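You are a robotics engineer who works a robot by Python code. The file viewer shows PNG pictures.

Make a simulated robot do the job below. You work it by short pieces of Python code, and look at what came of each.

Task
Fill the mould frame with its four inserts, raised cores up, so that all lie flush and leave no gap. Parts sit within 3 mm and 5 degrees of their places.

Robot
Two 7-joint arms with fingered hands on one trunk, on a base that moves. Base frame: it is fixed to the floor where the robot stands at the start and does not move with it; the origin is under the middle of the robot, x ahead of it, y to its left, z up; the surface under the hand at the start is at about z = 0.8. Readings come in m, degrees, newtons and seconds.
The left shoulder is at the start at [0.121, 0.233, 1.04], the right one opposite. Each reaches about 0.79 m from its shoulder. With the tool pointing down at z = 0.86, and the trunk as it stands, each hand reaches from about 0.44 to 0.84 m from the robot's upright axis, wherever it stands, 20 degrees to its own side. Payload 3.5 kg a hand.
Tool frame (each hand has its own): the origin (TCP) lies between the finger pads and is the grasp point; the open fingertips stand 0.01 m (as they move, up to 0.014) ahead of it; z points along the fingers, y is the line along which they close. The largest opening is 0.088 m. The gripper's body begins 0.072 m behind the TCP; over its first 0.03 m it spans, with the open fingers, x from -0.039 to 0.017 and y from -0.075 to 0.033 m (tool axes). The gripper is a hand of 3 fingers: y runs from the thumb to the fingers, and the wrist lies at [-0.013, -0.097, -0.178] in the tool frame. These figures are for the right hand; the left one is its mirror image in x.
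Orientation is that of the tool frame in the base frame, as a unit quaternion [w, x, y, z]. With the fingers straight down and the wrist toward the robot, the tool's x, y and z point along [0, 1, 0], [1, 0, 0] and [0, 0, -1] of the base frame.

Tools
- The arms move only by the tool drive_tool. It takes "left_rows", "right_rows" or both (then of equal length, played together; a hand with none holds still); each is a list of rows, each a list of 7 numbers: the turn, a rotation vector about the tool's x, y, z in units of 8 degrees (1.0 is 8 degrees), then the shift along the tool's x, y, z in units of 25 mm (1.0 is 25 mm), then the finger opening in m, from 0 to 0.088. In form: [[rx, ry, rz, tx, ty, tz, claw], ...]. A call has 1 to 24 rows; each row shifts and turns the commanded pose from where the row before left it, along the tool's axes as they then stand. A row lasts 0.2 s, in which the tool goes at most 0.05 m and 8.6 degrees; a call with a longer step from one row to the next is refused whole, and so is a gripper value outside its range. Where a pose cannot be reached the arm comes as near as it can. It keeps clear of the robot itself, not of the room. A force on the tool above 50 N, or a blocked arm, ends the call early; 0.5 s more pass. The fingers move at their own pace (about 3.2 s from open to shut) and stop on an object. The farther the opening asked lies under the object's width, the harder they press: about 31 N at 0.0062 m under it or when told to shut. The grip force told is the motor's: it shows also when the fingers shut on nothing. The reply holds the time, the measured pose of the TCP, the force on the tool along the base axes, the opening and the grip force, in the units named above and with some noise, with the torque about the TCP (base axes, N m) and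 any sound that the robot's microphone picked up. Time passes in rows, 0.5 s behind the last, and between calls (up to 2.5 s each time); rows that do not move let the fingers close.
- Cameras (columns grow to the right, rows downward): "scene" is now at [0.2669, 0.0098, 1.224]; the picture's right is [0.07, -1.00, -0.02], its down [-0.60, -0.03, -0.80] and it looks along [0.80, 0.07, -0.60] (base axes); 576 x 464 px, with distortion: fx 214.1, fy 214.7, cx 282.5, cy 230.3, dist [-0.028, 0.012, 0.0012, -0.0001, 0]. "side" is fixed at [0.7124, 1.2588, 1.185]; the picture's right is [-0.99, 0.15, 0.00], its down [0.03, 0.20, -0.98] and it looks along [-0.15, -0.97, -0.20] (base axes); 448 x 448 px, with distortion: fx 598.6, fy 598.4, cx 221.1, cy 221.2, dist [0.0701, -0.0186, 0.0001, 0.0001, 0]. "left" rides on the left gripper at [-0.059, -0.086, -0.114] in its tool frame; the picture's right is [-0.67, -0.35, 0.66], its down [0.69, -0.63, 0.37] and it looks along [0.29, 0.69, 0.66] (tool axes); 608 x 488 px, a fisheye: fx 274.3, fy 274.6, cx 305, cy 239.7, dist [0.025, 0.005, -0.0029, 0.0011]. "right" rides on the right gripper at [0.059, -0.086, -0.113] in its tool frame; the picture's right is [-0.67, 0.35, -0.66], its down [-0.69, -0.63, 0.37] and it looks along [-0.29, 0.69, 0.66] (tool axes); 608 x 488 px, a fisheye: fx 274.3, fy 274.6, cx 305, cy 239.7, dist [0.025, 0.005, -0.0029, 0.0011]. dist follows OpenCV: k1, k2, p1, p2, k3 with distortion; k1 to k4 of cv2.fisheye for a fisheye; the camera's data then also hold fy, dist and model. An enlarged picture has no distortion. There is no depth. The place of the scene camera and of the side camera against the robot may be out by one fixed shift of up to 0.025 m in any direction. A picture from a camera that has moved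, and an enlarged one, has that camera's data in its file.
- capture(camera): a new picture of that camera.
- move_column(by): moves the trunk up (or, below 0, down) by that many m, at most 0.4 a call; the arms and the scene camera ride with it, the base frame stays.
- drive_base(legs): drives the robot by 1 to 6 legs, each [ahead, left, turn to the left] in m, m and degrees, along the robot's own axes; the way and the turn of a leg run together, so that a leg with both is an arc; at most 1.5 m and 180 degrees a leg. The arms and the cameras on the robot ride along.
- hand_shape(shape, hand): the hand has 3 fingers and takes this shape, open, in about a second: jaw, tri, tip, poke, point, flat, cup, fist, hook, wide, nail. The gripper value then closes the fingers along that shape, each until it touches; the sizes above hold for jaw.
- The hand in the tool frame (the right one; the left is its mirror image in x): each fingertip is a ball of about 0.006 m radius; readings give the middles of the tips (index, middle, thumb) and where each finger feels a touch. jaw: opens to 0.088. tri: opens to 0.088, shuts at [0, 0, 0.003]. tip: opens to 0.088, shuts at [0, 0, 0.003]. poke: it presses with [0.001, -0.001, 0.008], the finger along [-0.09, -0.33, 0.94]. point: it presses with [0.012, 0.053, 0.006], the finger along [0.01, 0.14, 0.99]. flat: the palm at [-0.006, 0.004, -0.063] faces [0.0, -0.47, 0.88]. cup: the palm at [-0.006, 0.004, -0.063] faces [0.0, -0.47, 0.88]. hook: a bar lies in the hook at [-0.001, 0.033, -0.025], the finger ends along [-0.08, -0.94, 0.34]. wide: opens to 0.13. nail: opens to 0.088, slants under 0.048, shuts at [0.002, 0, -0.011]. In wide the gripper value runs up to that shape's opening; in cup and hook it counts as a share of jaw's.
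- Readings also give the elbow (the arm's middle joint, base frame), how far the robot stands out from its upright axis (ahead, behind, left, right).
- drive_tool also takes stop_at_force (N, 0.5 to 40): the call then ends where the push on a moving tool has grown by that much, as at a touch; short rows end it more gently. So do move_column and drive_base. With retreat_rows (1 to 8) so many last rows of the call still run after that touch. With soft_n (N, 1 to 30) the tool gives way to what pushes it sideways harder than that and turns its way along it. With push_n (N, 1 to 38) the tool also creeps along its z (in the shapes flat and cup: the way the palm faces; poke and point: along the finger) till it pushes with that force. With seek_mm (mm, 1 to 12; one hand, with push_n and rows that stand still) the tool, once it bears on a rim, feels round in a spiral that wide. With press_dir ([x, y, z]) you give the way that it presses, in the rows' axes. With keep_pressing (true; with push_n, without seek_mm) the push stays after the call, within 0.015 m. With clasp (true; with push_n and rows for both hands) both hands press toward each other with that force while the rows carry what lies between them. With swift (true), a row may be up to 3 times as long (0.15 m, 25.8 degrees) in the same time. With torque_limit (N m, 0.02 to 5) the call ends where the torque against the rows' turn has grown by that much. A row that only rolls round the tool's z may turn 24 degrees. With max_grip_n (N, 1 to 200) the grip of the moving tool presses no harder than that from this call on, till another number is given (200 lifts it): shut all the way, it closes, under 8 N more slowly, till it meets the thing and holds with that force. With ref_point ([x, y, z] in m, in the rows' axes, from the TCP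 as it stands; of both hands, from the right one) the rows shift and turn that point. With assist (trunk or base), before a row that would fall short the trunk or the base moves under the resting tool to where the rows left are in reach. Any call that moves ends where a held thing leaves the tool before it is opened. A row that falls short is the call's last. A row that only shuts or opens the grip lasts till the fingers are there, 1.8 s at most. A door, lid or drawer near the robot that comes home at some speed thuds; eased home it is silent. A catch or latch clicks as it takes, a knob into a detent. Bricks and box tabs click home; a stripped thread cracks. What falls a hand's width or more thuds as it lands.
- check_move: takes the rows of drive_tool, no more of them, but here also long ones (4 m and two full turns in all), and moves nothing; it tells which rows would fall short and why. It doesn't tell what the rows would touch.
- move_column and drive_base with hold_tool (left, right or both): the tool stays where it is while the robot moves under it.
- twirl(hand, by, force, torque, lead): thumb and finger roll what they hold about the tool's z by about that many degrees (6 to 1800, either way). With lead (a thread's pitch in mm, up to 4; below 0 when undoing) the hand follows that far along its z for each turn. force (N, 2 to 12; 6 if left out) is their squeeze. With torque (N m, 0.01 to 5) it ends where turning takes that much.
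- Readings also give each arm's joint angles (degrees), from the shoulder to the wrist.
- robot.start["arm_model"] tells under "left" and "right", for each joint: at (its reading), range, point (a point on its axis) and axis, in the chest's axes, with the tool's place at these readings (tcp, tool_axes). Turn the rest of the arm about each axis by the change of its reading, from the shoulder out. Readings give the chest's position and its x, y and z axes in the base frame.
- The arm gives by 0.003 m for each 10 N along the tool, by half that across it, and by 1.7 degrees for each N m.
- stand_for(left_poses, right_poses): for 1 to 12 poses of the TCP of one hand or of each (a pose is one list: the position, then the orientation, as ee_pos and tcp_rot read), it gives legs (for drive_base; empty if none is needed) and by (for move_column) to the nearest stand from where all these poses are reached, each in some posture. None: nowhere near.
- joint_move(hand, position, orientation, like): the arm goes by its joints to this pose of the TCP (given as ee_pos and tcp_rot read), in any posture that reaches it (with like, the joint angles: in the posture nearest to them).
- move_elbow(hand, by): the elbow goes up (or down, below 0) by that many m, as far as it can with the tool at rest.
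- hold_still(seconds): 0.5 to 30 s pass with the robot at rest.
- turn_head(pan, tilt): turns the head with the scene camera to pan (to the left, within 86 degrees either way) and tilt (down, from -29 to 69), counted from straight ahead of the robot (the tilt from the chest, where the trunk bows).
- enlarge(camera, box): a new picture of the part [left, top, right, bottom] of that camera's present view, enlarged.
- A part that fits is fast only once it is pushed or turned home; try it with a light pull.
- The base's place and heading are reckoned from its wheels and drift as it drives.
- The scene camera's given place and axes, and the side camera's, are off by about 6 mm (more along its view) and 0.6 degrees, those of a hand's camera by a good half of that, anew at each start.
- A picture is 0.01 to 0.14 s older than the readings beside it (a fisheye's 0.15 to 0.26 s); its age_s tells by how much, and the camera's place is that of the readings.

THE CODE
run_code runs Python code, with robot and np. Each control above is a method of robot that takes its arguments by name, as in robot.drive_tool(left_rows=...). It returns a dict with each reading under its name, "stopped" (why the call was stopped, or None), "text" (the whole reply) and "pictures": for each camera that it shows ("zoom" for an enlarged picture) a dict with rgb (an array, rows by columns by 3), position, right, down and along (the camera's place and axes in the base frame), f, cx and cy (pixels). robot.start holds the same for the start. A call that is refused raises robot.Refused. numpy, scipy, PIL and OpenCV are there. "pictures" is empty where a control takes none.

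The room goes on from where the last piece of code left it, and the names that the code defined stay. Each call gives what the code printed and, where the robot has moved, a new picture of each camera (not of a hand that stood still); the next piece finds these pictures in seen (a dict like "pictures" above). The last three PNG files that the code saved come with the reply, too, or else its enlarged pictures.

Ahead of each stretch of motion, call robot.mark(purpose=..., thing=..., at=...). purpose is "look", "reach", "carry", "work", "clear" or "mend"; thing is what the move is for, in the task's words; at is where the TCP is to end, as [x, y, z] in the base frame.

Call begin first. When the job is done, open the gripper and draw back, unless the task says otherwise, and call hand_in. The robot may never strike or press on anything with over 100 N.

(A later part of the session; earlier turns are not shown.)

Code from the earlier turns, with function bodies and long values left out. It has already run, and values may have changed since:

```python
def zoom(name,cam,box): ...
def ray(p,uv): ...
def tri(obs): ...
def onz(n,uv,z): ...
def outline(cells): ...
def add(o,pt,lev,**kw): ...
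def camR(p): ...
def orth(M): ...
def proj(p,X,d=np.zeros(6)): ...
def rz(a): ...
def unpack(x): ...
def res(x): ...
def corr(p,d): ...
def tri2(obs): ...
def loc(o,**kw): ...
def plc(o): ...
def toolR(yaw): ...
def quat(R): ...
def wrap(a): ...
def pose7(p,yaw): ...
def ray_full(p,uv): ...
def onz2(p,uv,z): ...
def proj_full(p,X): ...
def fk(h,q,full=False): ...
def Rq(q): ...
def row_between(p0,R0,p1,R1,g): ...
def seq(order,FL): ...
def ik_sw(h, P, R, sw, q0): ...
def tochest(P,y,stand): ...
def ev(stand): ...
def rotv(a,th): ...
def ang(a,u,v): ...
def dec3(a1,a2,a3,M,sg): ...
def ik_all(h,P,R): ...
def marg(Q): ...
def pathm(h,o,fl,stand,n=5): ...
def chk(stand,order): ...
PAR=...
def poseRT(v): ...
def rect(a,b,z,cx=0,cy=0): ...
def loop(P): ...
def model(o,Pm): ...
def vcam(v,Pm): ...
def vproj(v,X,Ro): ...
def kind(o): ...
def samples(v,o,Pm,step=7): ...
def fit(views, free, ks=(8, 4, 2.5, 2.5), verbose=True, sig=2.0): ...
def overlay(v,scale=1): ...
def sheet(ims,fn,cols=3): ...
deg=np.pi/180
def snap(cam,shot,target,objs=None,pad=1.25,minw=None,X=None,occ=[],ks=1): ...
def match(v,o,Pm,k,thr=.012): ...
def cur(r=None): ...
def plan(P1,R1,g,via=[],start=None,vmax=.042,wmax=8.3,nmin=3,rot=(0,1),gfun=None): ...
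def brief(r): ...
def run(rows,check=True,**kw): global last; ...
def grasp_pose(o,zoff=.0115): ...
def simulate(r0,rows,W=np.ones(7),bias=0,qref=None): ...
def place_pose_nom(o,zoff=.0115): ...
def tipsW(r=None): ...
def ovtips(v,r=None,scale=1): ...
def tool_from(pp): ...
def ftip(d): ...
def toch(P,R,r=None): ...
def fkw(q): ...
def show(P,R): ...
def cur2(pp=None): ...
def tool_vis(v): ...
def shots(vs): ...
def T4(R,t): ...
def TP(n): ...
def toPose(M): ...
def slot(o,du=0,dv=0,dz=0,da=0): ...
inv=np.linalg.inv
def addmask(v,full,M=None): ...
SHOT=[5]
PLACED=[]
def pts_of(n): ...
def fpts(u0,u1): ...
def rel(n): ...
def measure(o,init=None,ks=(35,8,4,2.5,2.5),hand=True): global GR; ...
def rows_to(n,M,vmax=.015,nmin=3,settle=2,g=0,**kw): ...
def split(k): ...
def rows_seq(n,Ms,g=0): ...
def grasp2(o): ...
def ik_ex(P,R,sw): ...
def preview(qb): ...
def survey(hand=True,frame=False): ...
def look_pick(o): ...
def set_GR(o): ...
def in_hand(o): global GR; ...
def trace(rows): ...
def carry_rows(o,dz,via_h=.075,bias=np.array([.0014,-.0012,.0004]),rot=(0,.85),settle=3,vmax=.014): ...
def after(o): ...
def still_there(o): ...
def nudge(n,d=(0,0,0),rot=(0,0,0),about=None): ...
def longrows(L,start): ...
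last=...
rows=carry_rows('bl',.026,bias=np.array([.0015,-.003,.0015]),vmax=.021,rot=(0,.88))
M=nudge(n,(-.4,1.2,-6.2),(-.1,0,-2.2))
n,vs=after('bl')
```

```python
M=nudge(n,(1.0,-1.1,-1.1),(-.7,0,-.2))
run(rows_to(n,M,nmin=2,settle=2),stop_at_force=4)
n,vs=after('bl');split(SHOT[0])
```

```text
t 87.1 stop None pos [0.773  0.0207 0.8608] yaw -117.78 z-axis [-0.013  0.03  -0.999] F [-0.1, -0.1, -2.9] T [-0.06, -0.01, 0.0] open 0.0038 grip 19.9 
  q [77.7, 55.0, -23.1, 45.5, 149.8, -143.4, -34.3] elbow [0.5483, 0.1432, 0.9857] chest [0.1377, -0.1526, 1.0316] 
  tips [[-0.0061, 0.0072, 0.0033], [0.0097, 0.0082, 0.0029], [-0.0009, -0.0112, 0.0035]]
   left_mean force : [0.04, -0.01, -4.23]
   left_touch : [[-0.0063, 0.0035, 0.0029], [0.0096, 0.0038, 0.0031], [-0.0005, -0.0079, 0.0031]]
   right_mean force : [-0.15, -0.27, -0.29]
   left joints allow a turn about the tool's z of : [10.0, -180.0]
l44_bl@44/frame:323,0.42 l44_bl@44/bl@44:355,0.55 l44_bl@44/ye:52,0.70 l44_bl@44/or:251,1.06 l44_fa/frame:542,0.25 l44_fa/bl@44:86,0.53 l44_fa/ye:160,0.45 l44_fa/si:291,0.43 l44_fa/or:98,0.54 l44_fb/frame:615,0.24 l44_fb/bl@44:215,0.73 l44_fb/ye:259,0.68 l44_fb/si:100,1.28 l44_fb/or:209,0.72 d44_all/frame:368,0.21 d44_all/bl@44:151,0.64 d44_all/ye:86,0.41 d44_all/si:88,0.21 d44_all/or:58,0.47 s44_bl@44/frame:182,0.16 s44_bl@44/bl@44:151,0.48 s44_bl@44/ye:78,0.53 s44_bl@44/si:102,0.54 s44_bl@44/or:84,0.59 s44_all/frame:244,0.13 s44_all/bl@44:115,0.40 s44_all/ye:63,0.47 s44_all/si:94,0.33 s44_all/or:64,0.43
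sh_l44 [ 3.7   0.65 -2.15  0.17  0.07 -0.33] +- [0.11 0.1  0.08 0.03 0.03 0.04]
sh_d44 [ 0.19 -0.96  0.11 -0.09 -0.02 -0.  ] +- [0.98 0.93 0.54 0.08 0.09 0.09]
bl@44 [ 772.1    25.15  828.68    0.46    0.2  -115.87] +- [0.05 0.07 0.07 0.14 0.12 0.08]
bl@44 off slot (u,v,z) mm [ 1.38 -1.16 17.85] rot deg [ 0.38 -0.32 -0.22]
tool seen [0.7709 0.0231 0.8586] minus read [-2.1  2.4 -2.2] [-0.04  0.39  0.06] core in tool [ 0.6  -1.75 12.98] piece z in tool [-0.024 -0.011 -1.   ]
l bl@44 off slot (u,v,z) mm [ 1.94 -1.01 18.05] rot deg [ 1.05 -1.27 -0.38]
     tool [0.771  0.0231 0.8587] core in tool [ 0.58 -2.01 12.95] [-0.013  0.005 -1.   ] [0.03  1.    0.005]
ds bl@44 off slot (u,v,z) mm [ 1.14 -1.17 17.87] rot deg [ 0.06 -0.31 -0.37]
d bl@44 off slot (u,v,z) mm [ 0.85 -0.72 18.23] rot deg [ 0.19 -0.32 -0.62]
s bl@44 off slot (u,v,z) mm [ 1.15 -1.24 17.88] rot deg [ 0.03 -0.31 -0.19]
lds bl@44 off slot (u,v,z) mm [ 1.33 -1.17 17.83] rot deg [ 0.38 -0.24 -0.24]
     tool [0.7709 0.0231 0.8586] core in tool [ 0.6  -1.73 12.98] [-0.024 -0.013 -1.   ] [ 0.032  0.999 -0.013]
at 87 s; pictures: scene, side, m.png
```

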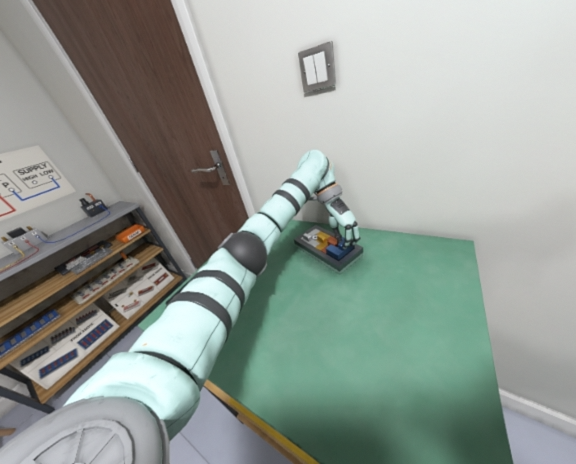

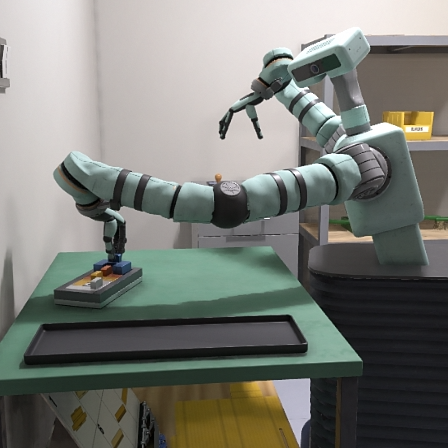

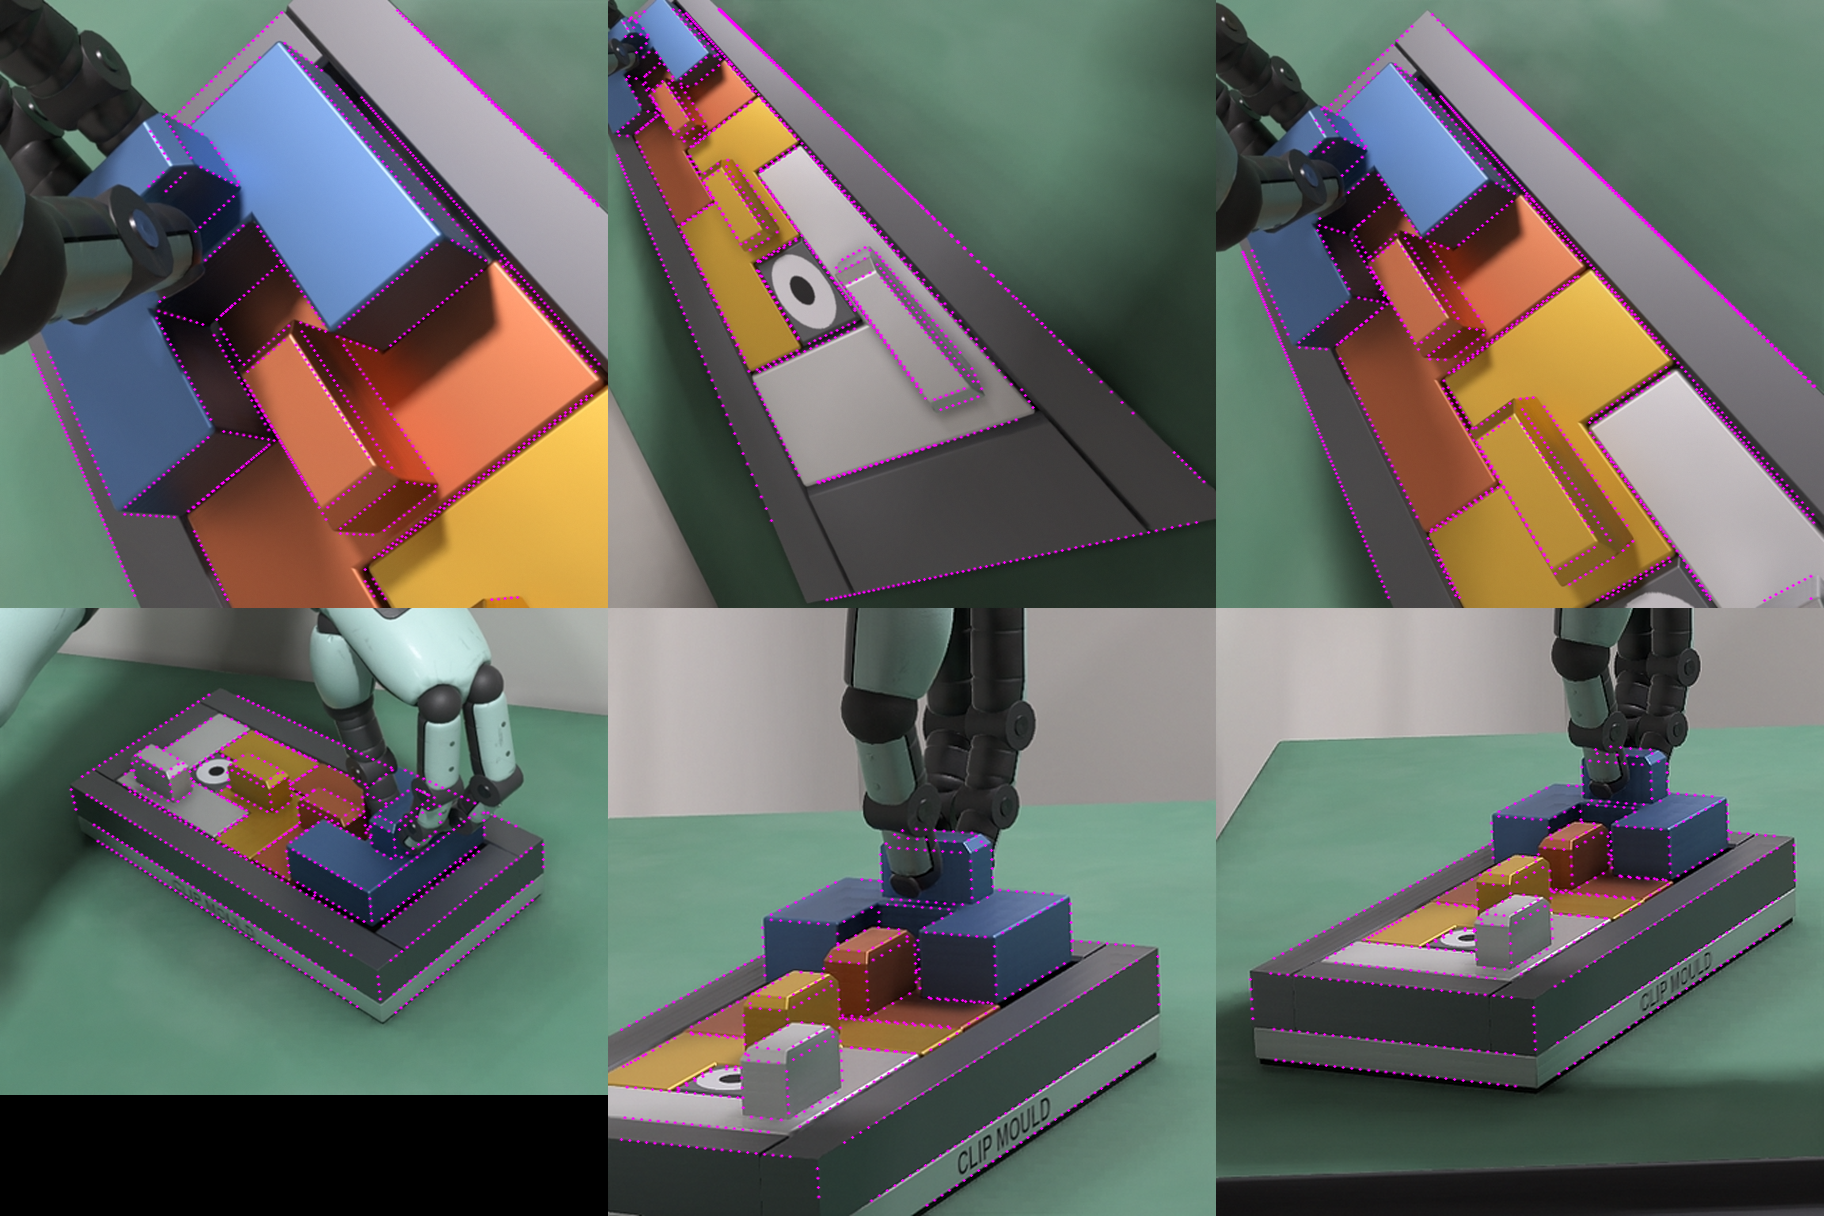

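```python
Ms=[nudge(n,(-.55*a,.45*a,z),(0,0,.15*a)) for a,z in((.6,0),(1,0),(1,-.2),(1,-.6),(1,-1.1),(1,-1.6),(1,-2.0))]
run(rows_seq(n,Ms),stop_at_force=3.5)
n,vs=after('bl');split(SHOT[0])
```

```text
t 88.7 stop None pos [0.7709 0.0199 0.8566] yaw -117.19 z-axis [-0.014  0.026 -1.   ] F [-0.2, -0.7, -3.4] T [-0.04, 0.0, 0.0] open 0.0038 grip 20.1 
  q [76.7, 55.3, -22.7, 46.8, 149.4, -142.4, -34.0] elbow [0.5492, 0.1447, 0.9827] chest [0.1377, -0.1526, 1.0315] 
  tips [[-0.0061, 0.0072, 0.0033], [0.0097, 0.0082, 0.0029], [-0.0009, -0.0112, 0.0035]]
   left_touch : [[-0.006, 0.0034, 0.0028], [0.0097, 0.0034, 0.0035], [-0.0001, -0.0086, 0.0023]]
   left joints allow a turn about the tool's z of : [10.0, -180.0]
l45_bl@45/frame:313,0.80 l45_bl@45/bl@45:293,0.47 l45_bl@45/ye:44,0.40 l45_bl@45/or:252,0.52 l45_fa/frame:553,0.57 l45_fa/bl@45:81,0.49 l45_fa/ye:158,0.72 l45_fa/si:294,0.33 l45_fa/or:109,0.32 l45_fb/frame:644,0.55 l45_fb/bl@45:197,0.64 l45_fb/ye:245,0.66 l45_fb/si:99,0.64 l45_fb/or:221,0.48 d45_all/frame:376,0.27 d45_all/bl@45:149,0.76 d45_all/ye:86,0.47 d45_all/si:88,0.24 d45_all/or:58,0.37 s45_bl@45/frame:197,0.14 s45_bl@45/bl@45:130,0.44 s45_bl@45/ye:77,0.52 s45_bl@45/si:100,0.56 s45_bl@45/or:84,0.54 s45_all/frame:244,0.15 s45_all/bl@45:103,0.39 s45_all/ye:63,0.43 s45_all/si:96,0.34 s45_all/or:64,0.45
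sh_l45 [ 1.9  -0.15 -4.34  0.3   0.09 -0.58] +- [0.12 0.12 0.09 0.04 0.04 0.04]
sh_d45 [-0.05 -1.46 -0.14 -0.14 -0.   -0.04] +- [0.97 0.94 0.54 0.08 0.09 0.09]
bl@45 [ 770.77   24.54  826.89    0.07   -0.36 -115.14] +- [0.06 0.07 0.08 0.15 0.14 0.09]
bl@45 off slot (u,v,z) mm [ 0.26 -0.12 16.04] rot deg [-0.29 -0.22  0.5 ]
tool seen [0.7693 0.0234 0.8582] minus read [-1.6  3.5  1.6] [ 0.19  0.73 -0.07] core in tool [ 1.29 -1.08 14.27] piece z in tool [-0.042 -0.01  -0.999]
l bl@45 off slot (u,v,z) mm [ 1.33  0.65 17.52] rot deg [ 1.05 -1.08 -0.06]
     tool [0.7693 0.0235 0.8583] core in tool [ 0.73 -1.85 13.11] [-0.02   0.006 -1.   ] [0.027 1.    0.006]
ds bl@45 off slot (u,v,z) mm [-0.06  0.02 15.97] rot deg [-0.39 -0.2  -0.02]
d bl@45 off slot (u,v,z) mm [ 0.01  0.1  15.79] rot deg [-0.46 -0.22 -0.34]
s bl@45 off slot (u,v,z) mm [-0.23 -0.16 15.93] rot deg [-0.39 -0.22  0.15]
lds bl@45 off slot (u,v,z) mm [ 0.25 -0.12 16.04] rot deg [-0.31 -0.22  0.51]
     tool [0.7693 0.0234 0.8582] core in tool [ 1.29 -1.08 14.27] [-0.043 -0.01  -0.999] [ 0.037  0.999 -0.011]
at 89 s; pictures: scene, side, m.png
```

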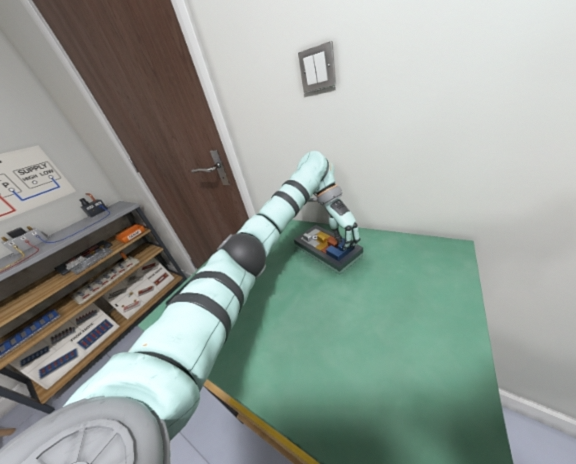

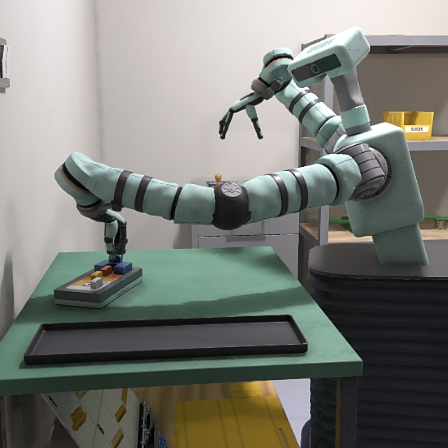

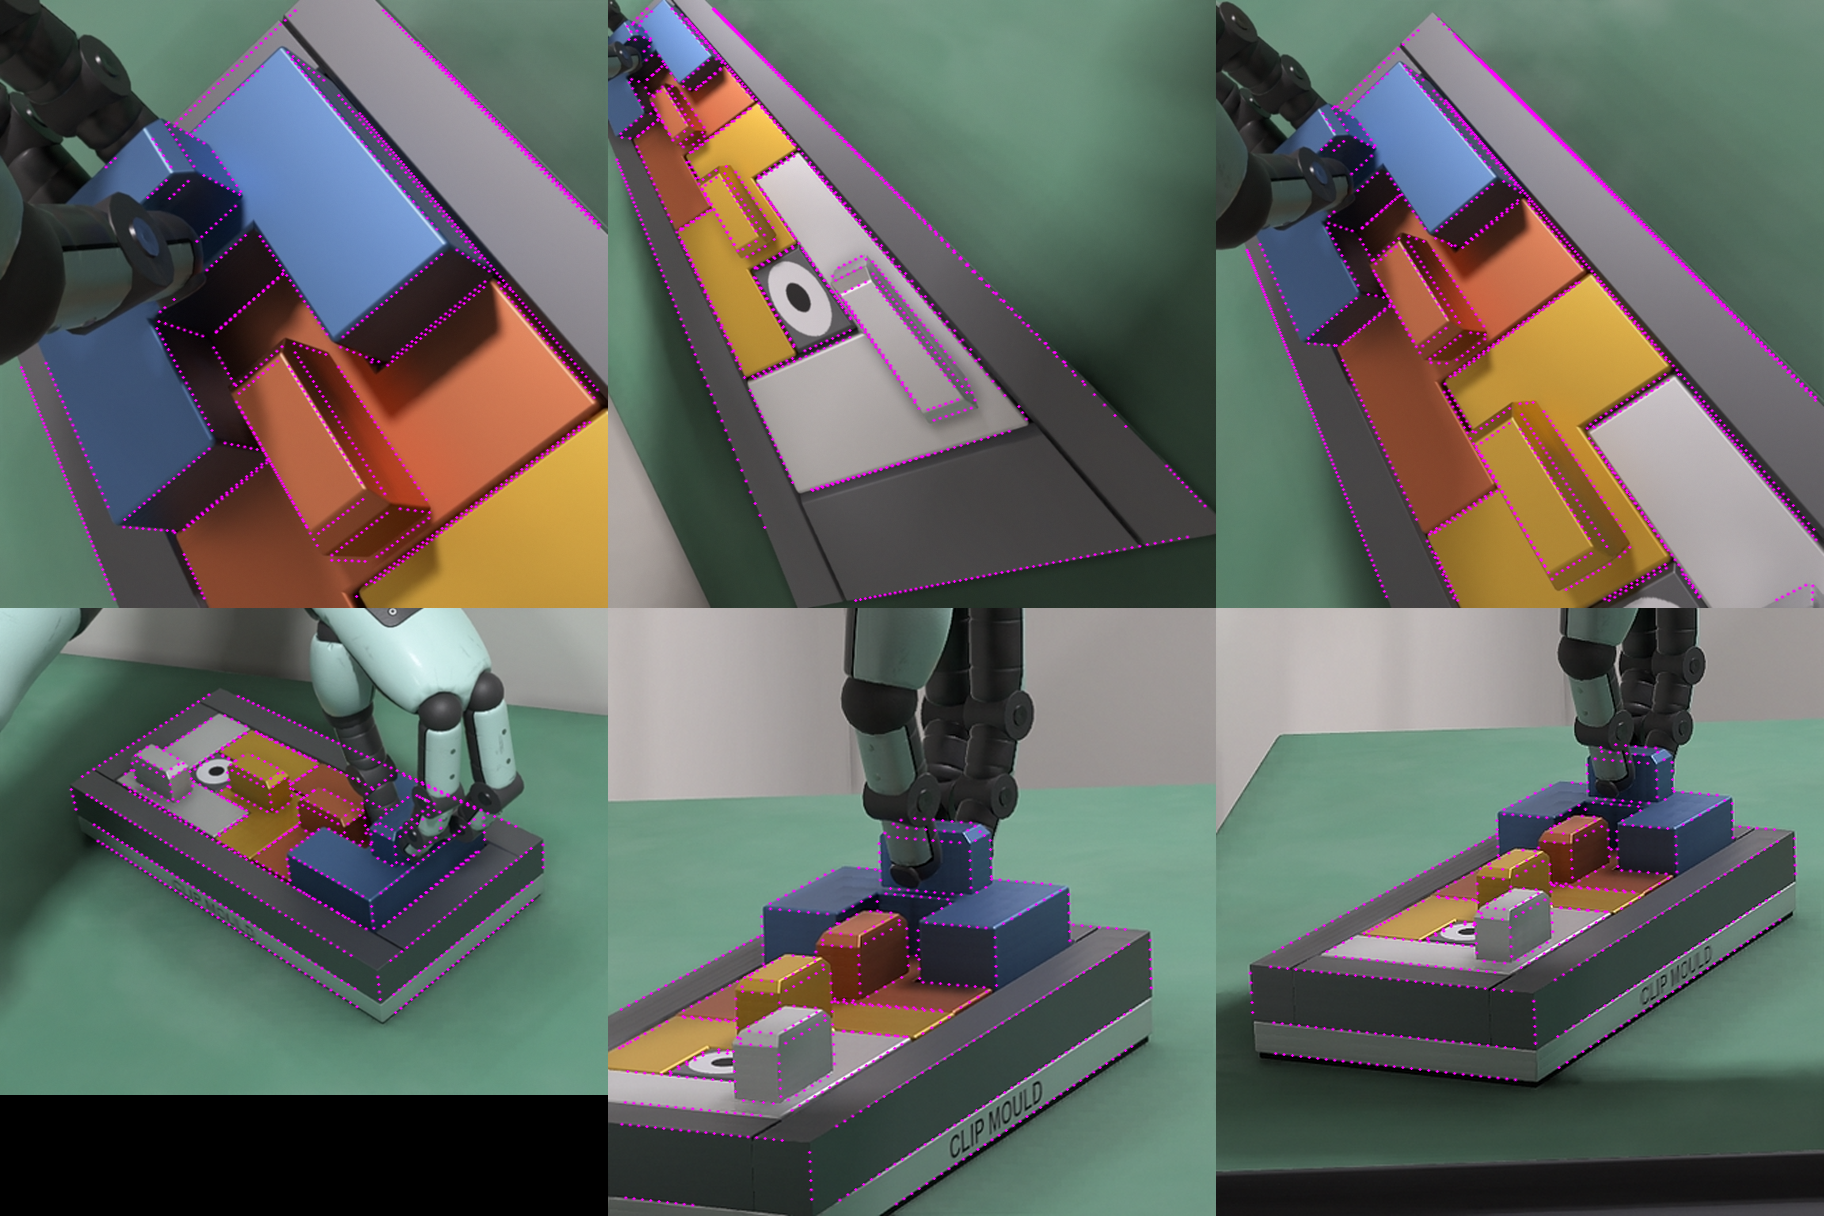

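```python
Ms=[nudge(n,(0,0,z)) for z in(-.8,-2.2,-4.2,-6.6,-9,-11.4,-13.4,-14.8,-15.6,-15.9,-15.9)]
run(rows_seq(n,Ms),stop_at_force=6)
n,vs=after('bl');split(SHOT[0])
```

```text
t 91.1 stop None pos [0.7729 0.0221 0.8431] yaw -117.19 z-axis [-0.015  0.024 -1.   ] F [-1.0, -0.3, -3.0] T [-0.03, 0.02, -0.01] open 0.0038 grip 19.9 
  q [75.5, 54.2, -21.6, 46.0, 146.7, -141.0, -36.5] elbow [0.546, 0.1437, 0.9741] chest [0.1377, -0.1526, 1.0315] 
  tips [[-0.0061, 0.0072, 0.0033], [0.0097, 0.0082, 0.0029], [-0.0009, -0.0112, 0.0035]]
   left_touch : [[-0.0055, 0.0038, 0.0028], [0.0102, 0.0038, 0.003], [-0.0004, -0.0079, 0.0035]]
   left joints allow a turn about the tool's z of : [20.0, -180.0]
l46_bl@46/frame:315,0.45 l46_bl@46/bl@46:171,0.31 l46_bl@46/ye:50,0.30 l46_bl@46/or:305,1.04 l46_fa/frame:572,0.44 l46_fa/bl@46:53,0.43 l46_fa/ye:157,0.30 l46_fa/si:323,0.51 l46_fa/or:106,0.46 l46_fb/frame:636,0.42 l46_fb/bl@46:97,0.32 l46_fb/ye:225,0.84 l46_fb/si:93,1.31 l46_fb/or:220,0.68 d46_all/frame:376,0.21 d46_all/bl@46:103,0.65 d46_all/ye:86,0.42 d46_all/si:88,0.23 d46_all/or:87,0.48 s46_bl@46/frame:248,0.16 s46_bl@46/bl@46:69,0.42 s46_bl@46/ye:77,0.54 s46_bl@46/si:99,0.57 s46_bl@46/or:92,0.53 s46_all/frame:260,0.13 s46_all/bl@46:57,0.33 s46_all/ye:63,0.43 s46_all/si:89,0.34 s46_all/or:70,0.45
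sh_l46 [ 2.14 -0.   -2.45  0.54  0.11 -0.77] +- [0.11 0.11 0.08 0.04 0.04 0.04]
sh_d46 [-0.15 -1.02 -0.05 -0.1   0.   -0.02] +- [1.   0.97 0.55 0.08 0.09 0.09]
bl@46 [ 771.47   25.02  811.52   -0.16    0.33 -115.49] +- [0.08 0.15 0.09 0.37 0.18 0.17]
bl@46 off slot (u,v,z) mm [ 0.99 -0.59  0.59] rot deg [0.23 0.29 0.16]
tool seen [0.77   0.0232 0.8426] minus read [-2.9  1.1 -0.5] [ 0.09  0.99 -0.08] core in tool [ 1.08 -1.89 14.08] piece z in tool [-0.036 -0.013 -0.999]
l bl@46 off slot (u,v,z) mm [1.2  0.32 2.34] rot deg [ 1.85  1.64 -0.68]
     tool [0.7701 0.0232 0.8427] core in tool [ 0.43 -2.48 12.23] [-0.009 -0.037 -0.999] [ 0.016  0.999 -0.037]
ds bl@46 off slot (u,v,z) mm [ 0.67 -0.39  0.65] rot deg [ 0.06  0.21 -0.11]
d bl@46 off slot (u,v,z) mm [ 0.52 -0.04  0.76] rot deg [ 0.29  0.07 -0.14]
s bl@46 off slot (u,v,z) mm [ 0.9  -0.35  0.74] rot deg [ 0.02  0.33 -0.12]
lds bl@46 off slot (u,v,z) mm [ 0.97 -0.6   0.57] rot deg [0.22 0.33 0.14]
     tool [0.77   0.0232 0.8426] core in tool [ 1.08 -1.88 14.1 ] [-0.037 -0.014 -0.999] [ 0.03   0.999 -0.015]
at 91 s; pictures: scene, left, side, m.png
```

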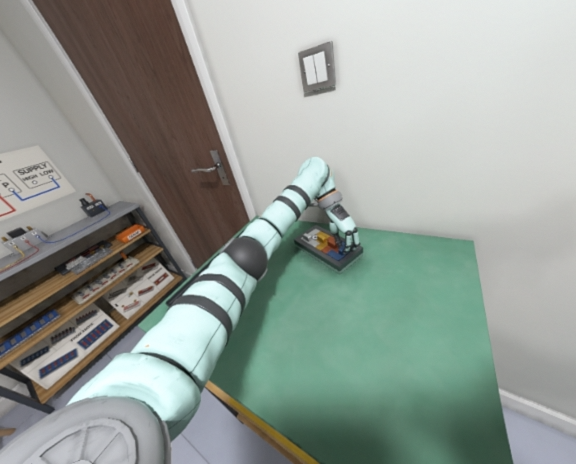

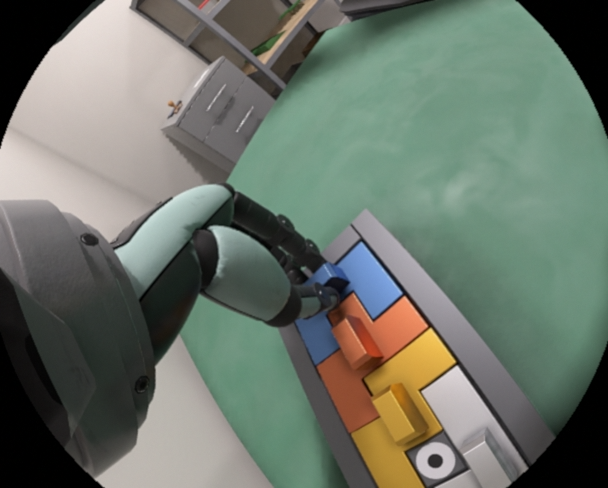

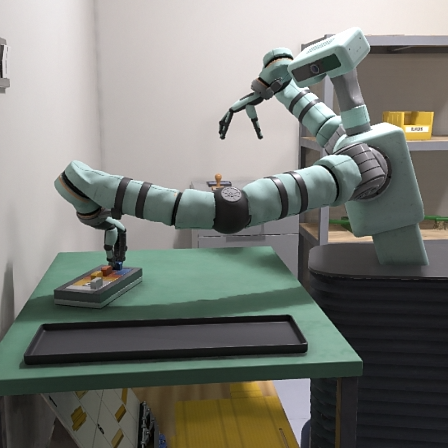

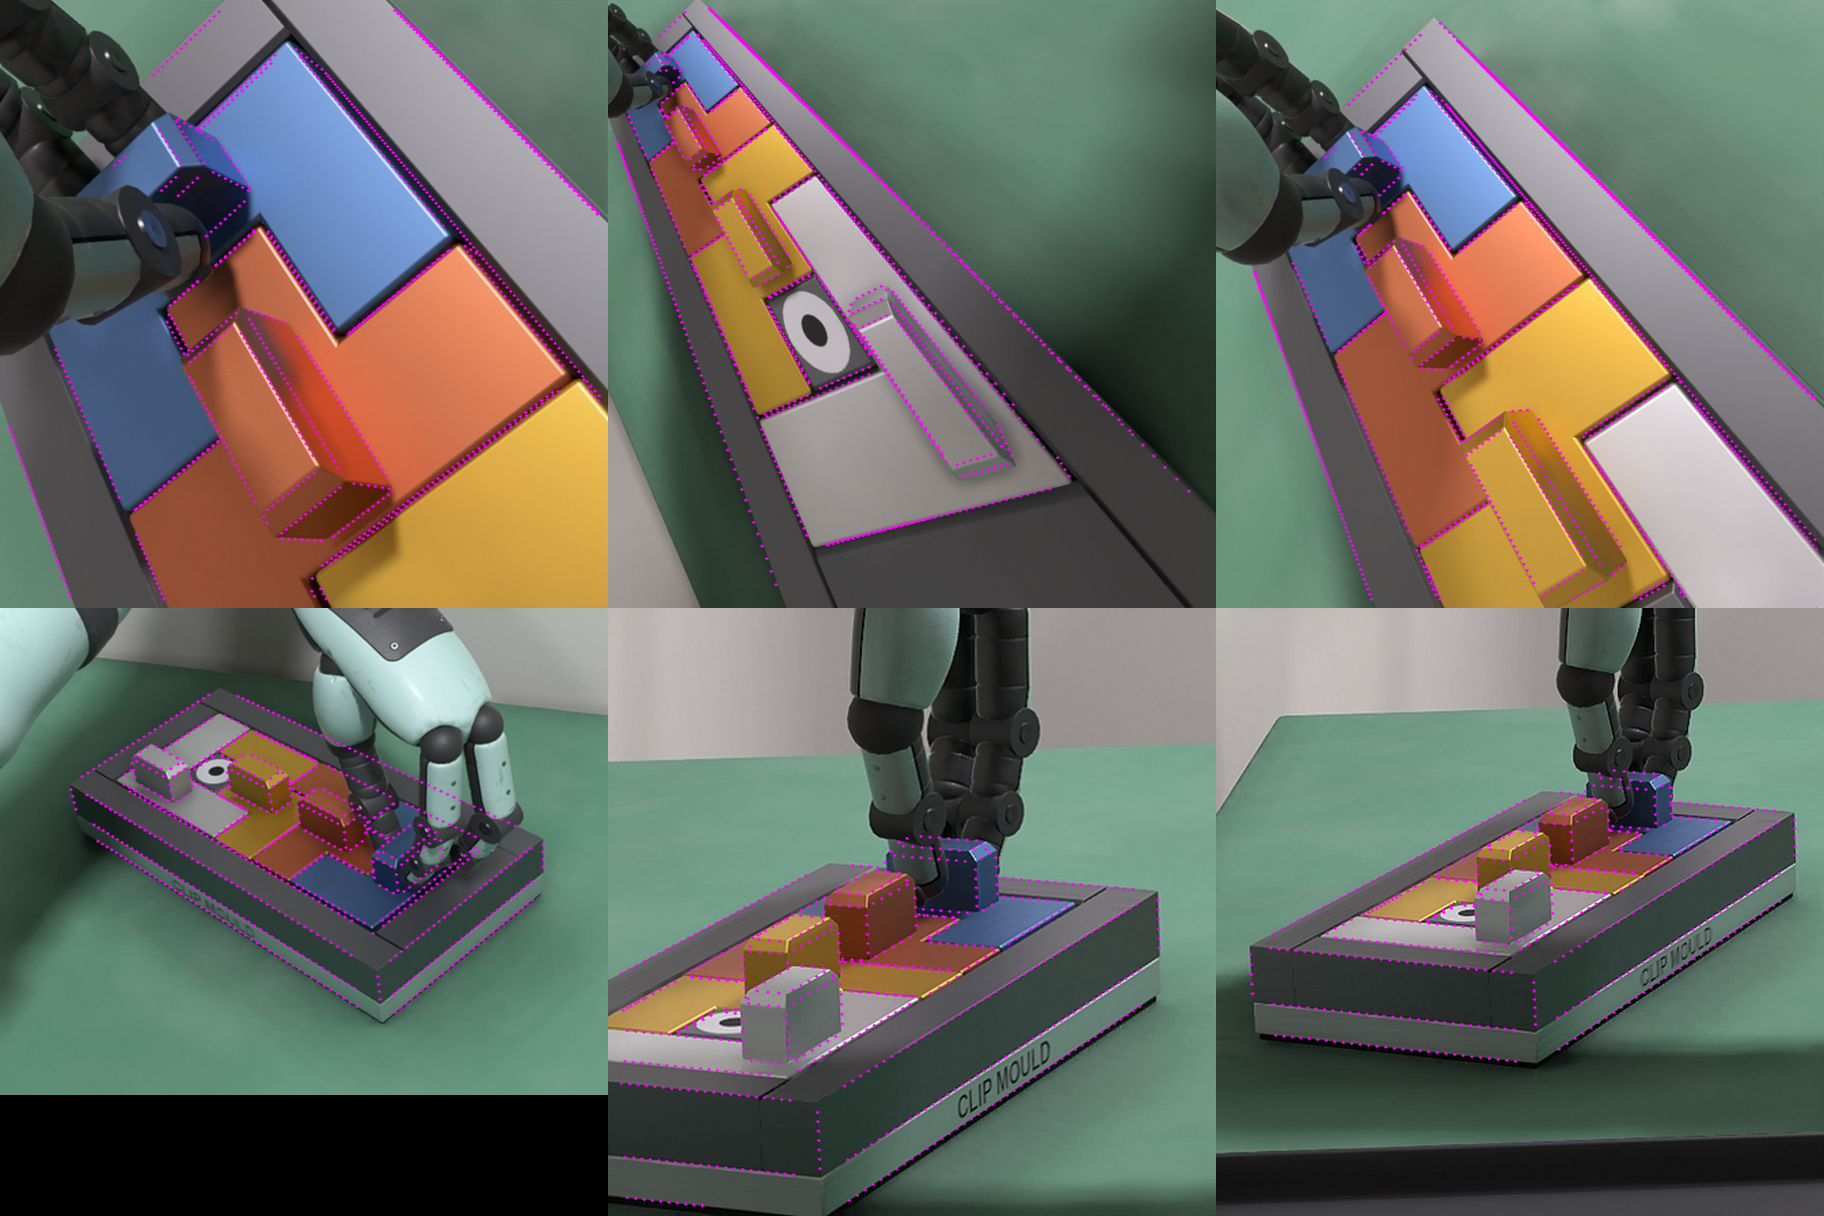

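```python
PAR['bl']=PAR[n].copy();PAR['bl'][3:5]=0;PLACED.append('bl')
p,R=cur();E=np.array([.69,.03,.96])
robot.mark(purpose='clear',thing='blue insert',at=list(map(float,E)))
rows=[[0,0,0,0,0,0,.020]]+plan(E,toolR(-105*deg),.02,via=[p+[0,-.001,.03],p+[0,-.001,.075]],vmax=.028,rot=(.3,1),gfun=lambda i,q:.02 if q[2]<p[2]+.05 else .045)
print(trace(rows).round(3))
run(rows)
VS4=survey(frame=True)
```

```text
[[   0.773    0.022    0.843 -117.193]
 [   0.773    0.022    0.853 -117.193]
 [   0.773    0.021    0.873 -117.193]
 [   0.773    0.021    0.898 -116.431]
 [   0.758    0.023    0.918 -113.707]
 [   0.738    0.025    0.933 -110.985]
 [   0.716    0.027    0.946 -108.264]
 [   0.699    0.029    0.955 -106.088]
 [   0.69     0.03     0.96  -105.   ]]
t 94.2 stop None pos [0.6894 0.0271 0.9578] yaw -105.29 z-axis [ 0.     0.002 -1.   ] F [1.0, 0.0, -0.2] T [0.01, 0.01, 0.01] open 0.0432 grip 0.1 
  q [65.1, 74.1, -15.1, 83.1, 158.6, -127.3, -11.9] elbow [0.4985, 0.2402, 1.0055] chest [0.1374, -0.1516, 1.0324] 
  tips [[-0.0053, 0.0276, 0.0034], [0.0101, 0.0286, 0.0035], [0.0007, -0.0287, 0.003]]
   left joints allow a turn about the tool's z of : [0.0, -150.0]
l47_ye/frame:565,0.17 l47_ye/ye:267,0.29 l47_ye/si:218,0.33 l47_ye/or:184,0.23 l47_ye/bl:34,0.43 l47_si/frame:528,0.19 l47_si/ye:258,0.31 l47_si/si:227,0.28 l47_si/or:160,0.20 l47_si/bl:15,0.44 l47_or/frame:464,0.27 l47_or/ye:245,0.59 l47_or/si:75,0.21 l47_or/or:272,0.32 l47_or/bl:147,0.29 l47_bl/frame:489,0.28 l47_bl/ye:56,0.30 l47_bl/or:270,0.47 l47_bl/bl:281,0.56 l47_fa/frame:588,0.17 l47_fa/ye:196,0.30 l47_fa/si:201,0.33 l47_fa/or:146,0.25 l47_fa/bl:135,0.53 l47_fb/frame:625,0.10 l47_fb/ye:147,0.46 l47_fb/si:32,0.23 l47_fb/or:225,0.30 l47_fb/bl:222,0.65 d47_all/frame:385,0.18 d47_all/ye:81,0.37 d47_all/si:85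,0.16 d47_all/or:93,0.36 d47_all/bl:110,0.45 s47_all/frame:255,0.14 s47_all/ye:66,0.39 s47_all/si:90,0.28 s47_all/or:67,0.43 s47_all/bl:58,0.35
sh_l47 [ 3.41  0.23 -3.46 -0.11 -0.11  0.39] +- [0.21 0.3  0.3  0.08 0.04 0.05]
sh_d47 [-0.06 -0.13  0.   -0.02  0.01 -0.02] +- [0.56 0.54 0.44 0.05 0.05 0.07]
ye [798.91  83.87 811.25   0.08   0.14 -25.8 ] +- [0.12 0.19 0.13 0.12 0.09 0.09]
si [ 808.12  152.62  811.42   -0.06    0.11 -115.92] +- [0.14 0.19 0.12 0.12 0.1  0.1 ]
or [789.83  64.27 811.61   0.44   0.17  64.44] +- [0.12 0.19 0.12 0.12 0.08 0.1 ]
bl [ 771.05   24.98  811.47    0.05    0.08 -115.32] +- [0.15 0.2  0.13 0.14 0.1  0.12]
frame [798.99  83.56 799.48   0.     0.    64.36] +- [0.09 0.17 0.   0.   0.   0.07]
ye off slot (u,v,z) mm [0.23 0.16 0.36] rot deg [ 0.16 -0.01 -0.16]
si off slot (u,v,z) mm [ 0.29 -0.24  0.54] rot deg [ 0.07  0.1  -0.28]
or off slot (u,v,z) mm [ 0.6  -0.09  0.7 ] rot deg [ 0.34 -0.32  0.08]
bl off slot (u,v,z) mm [ 0.95 -0.1   0.59] rot deg [ 0.09 -0.01  0.31]
at 94 s; pictures: scene, left, side, s.png
```

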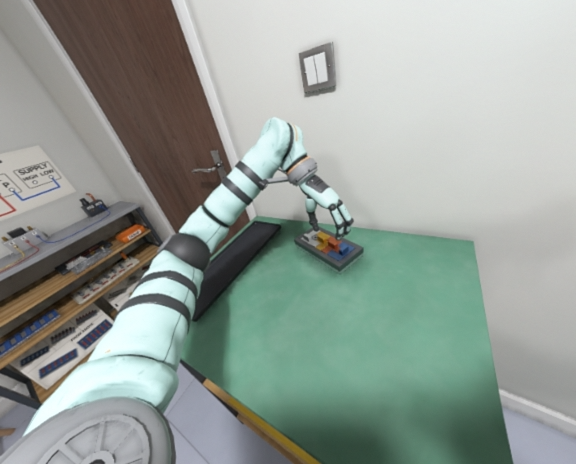

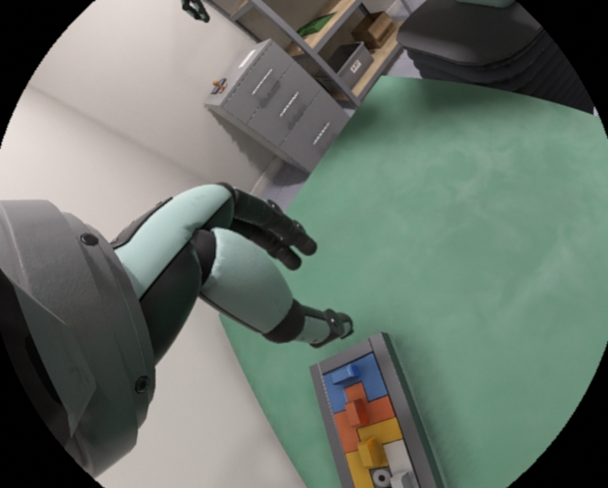

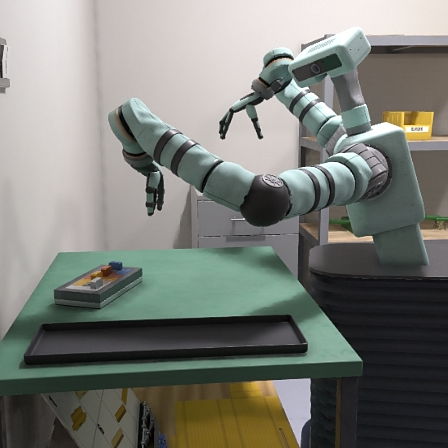

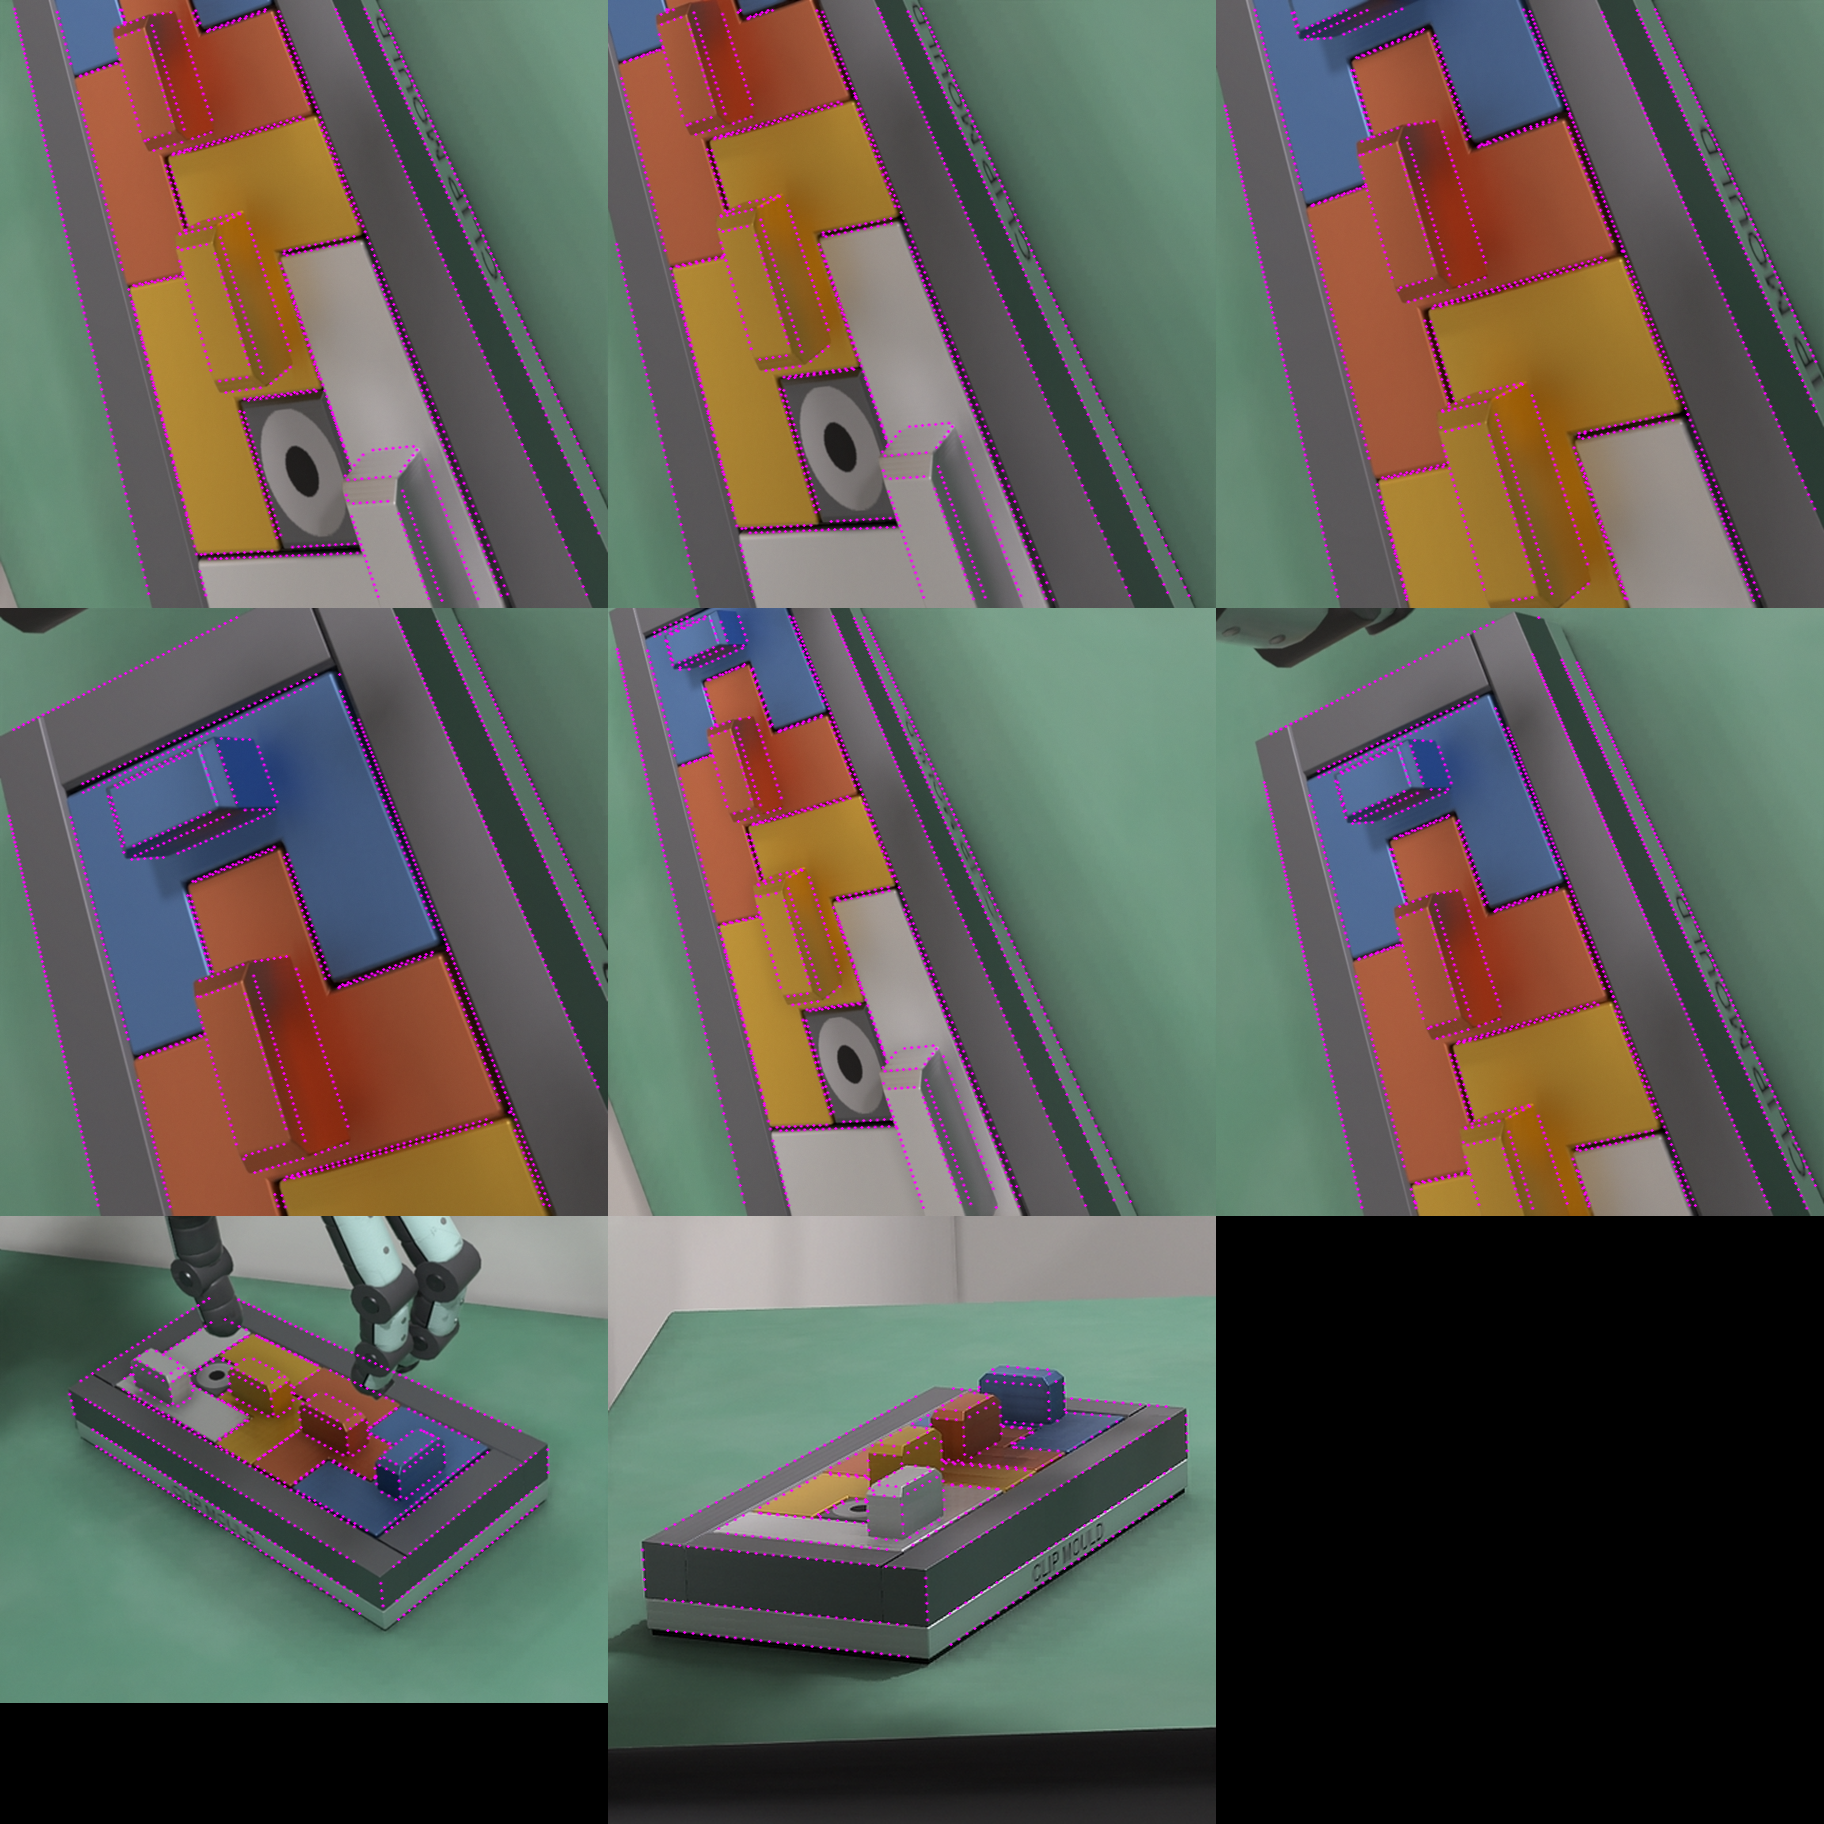

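Request:
hand_in()

```text
Handed in.
```

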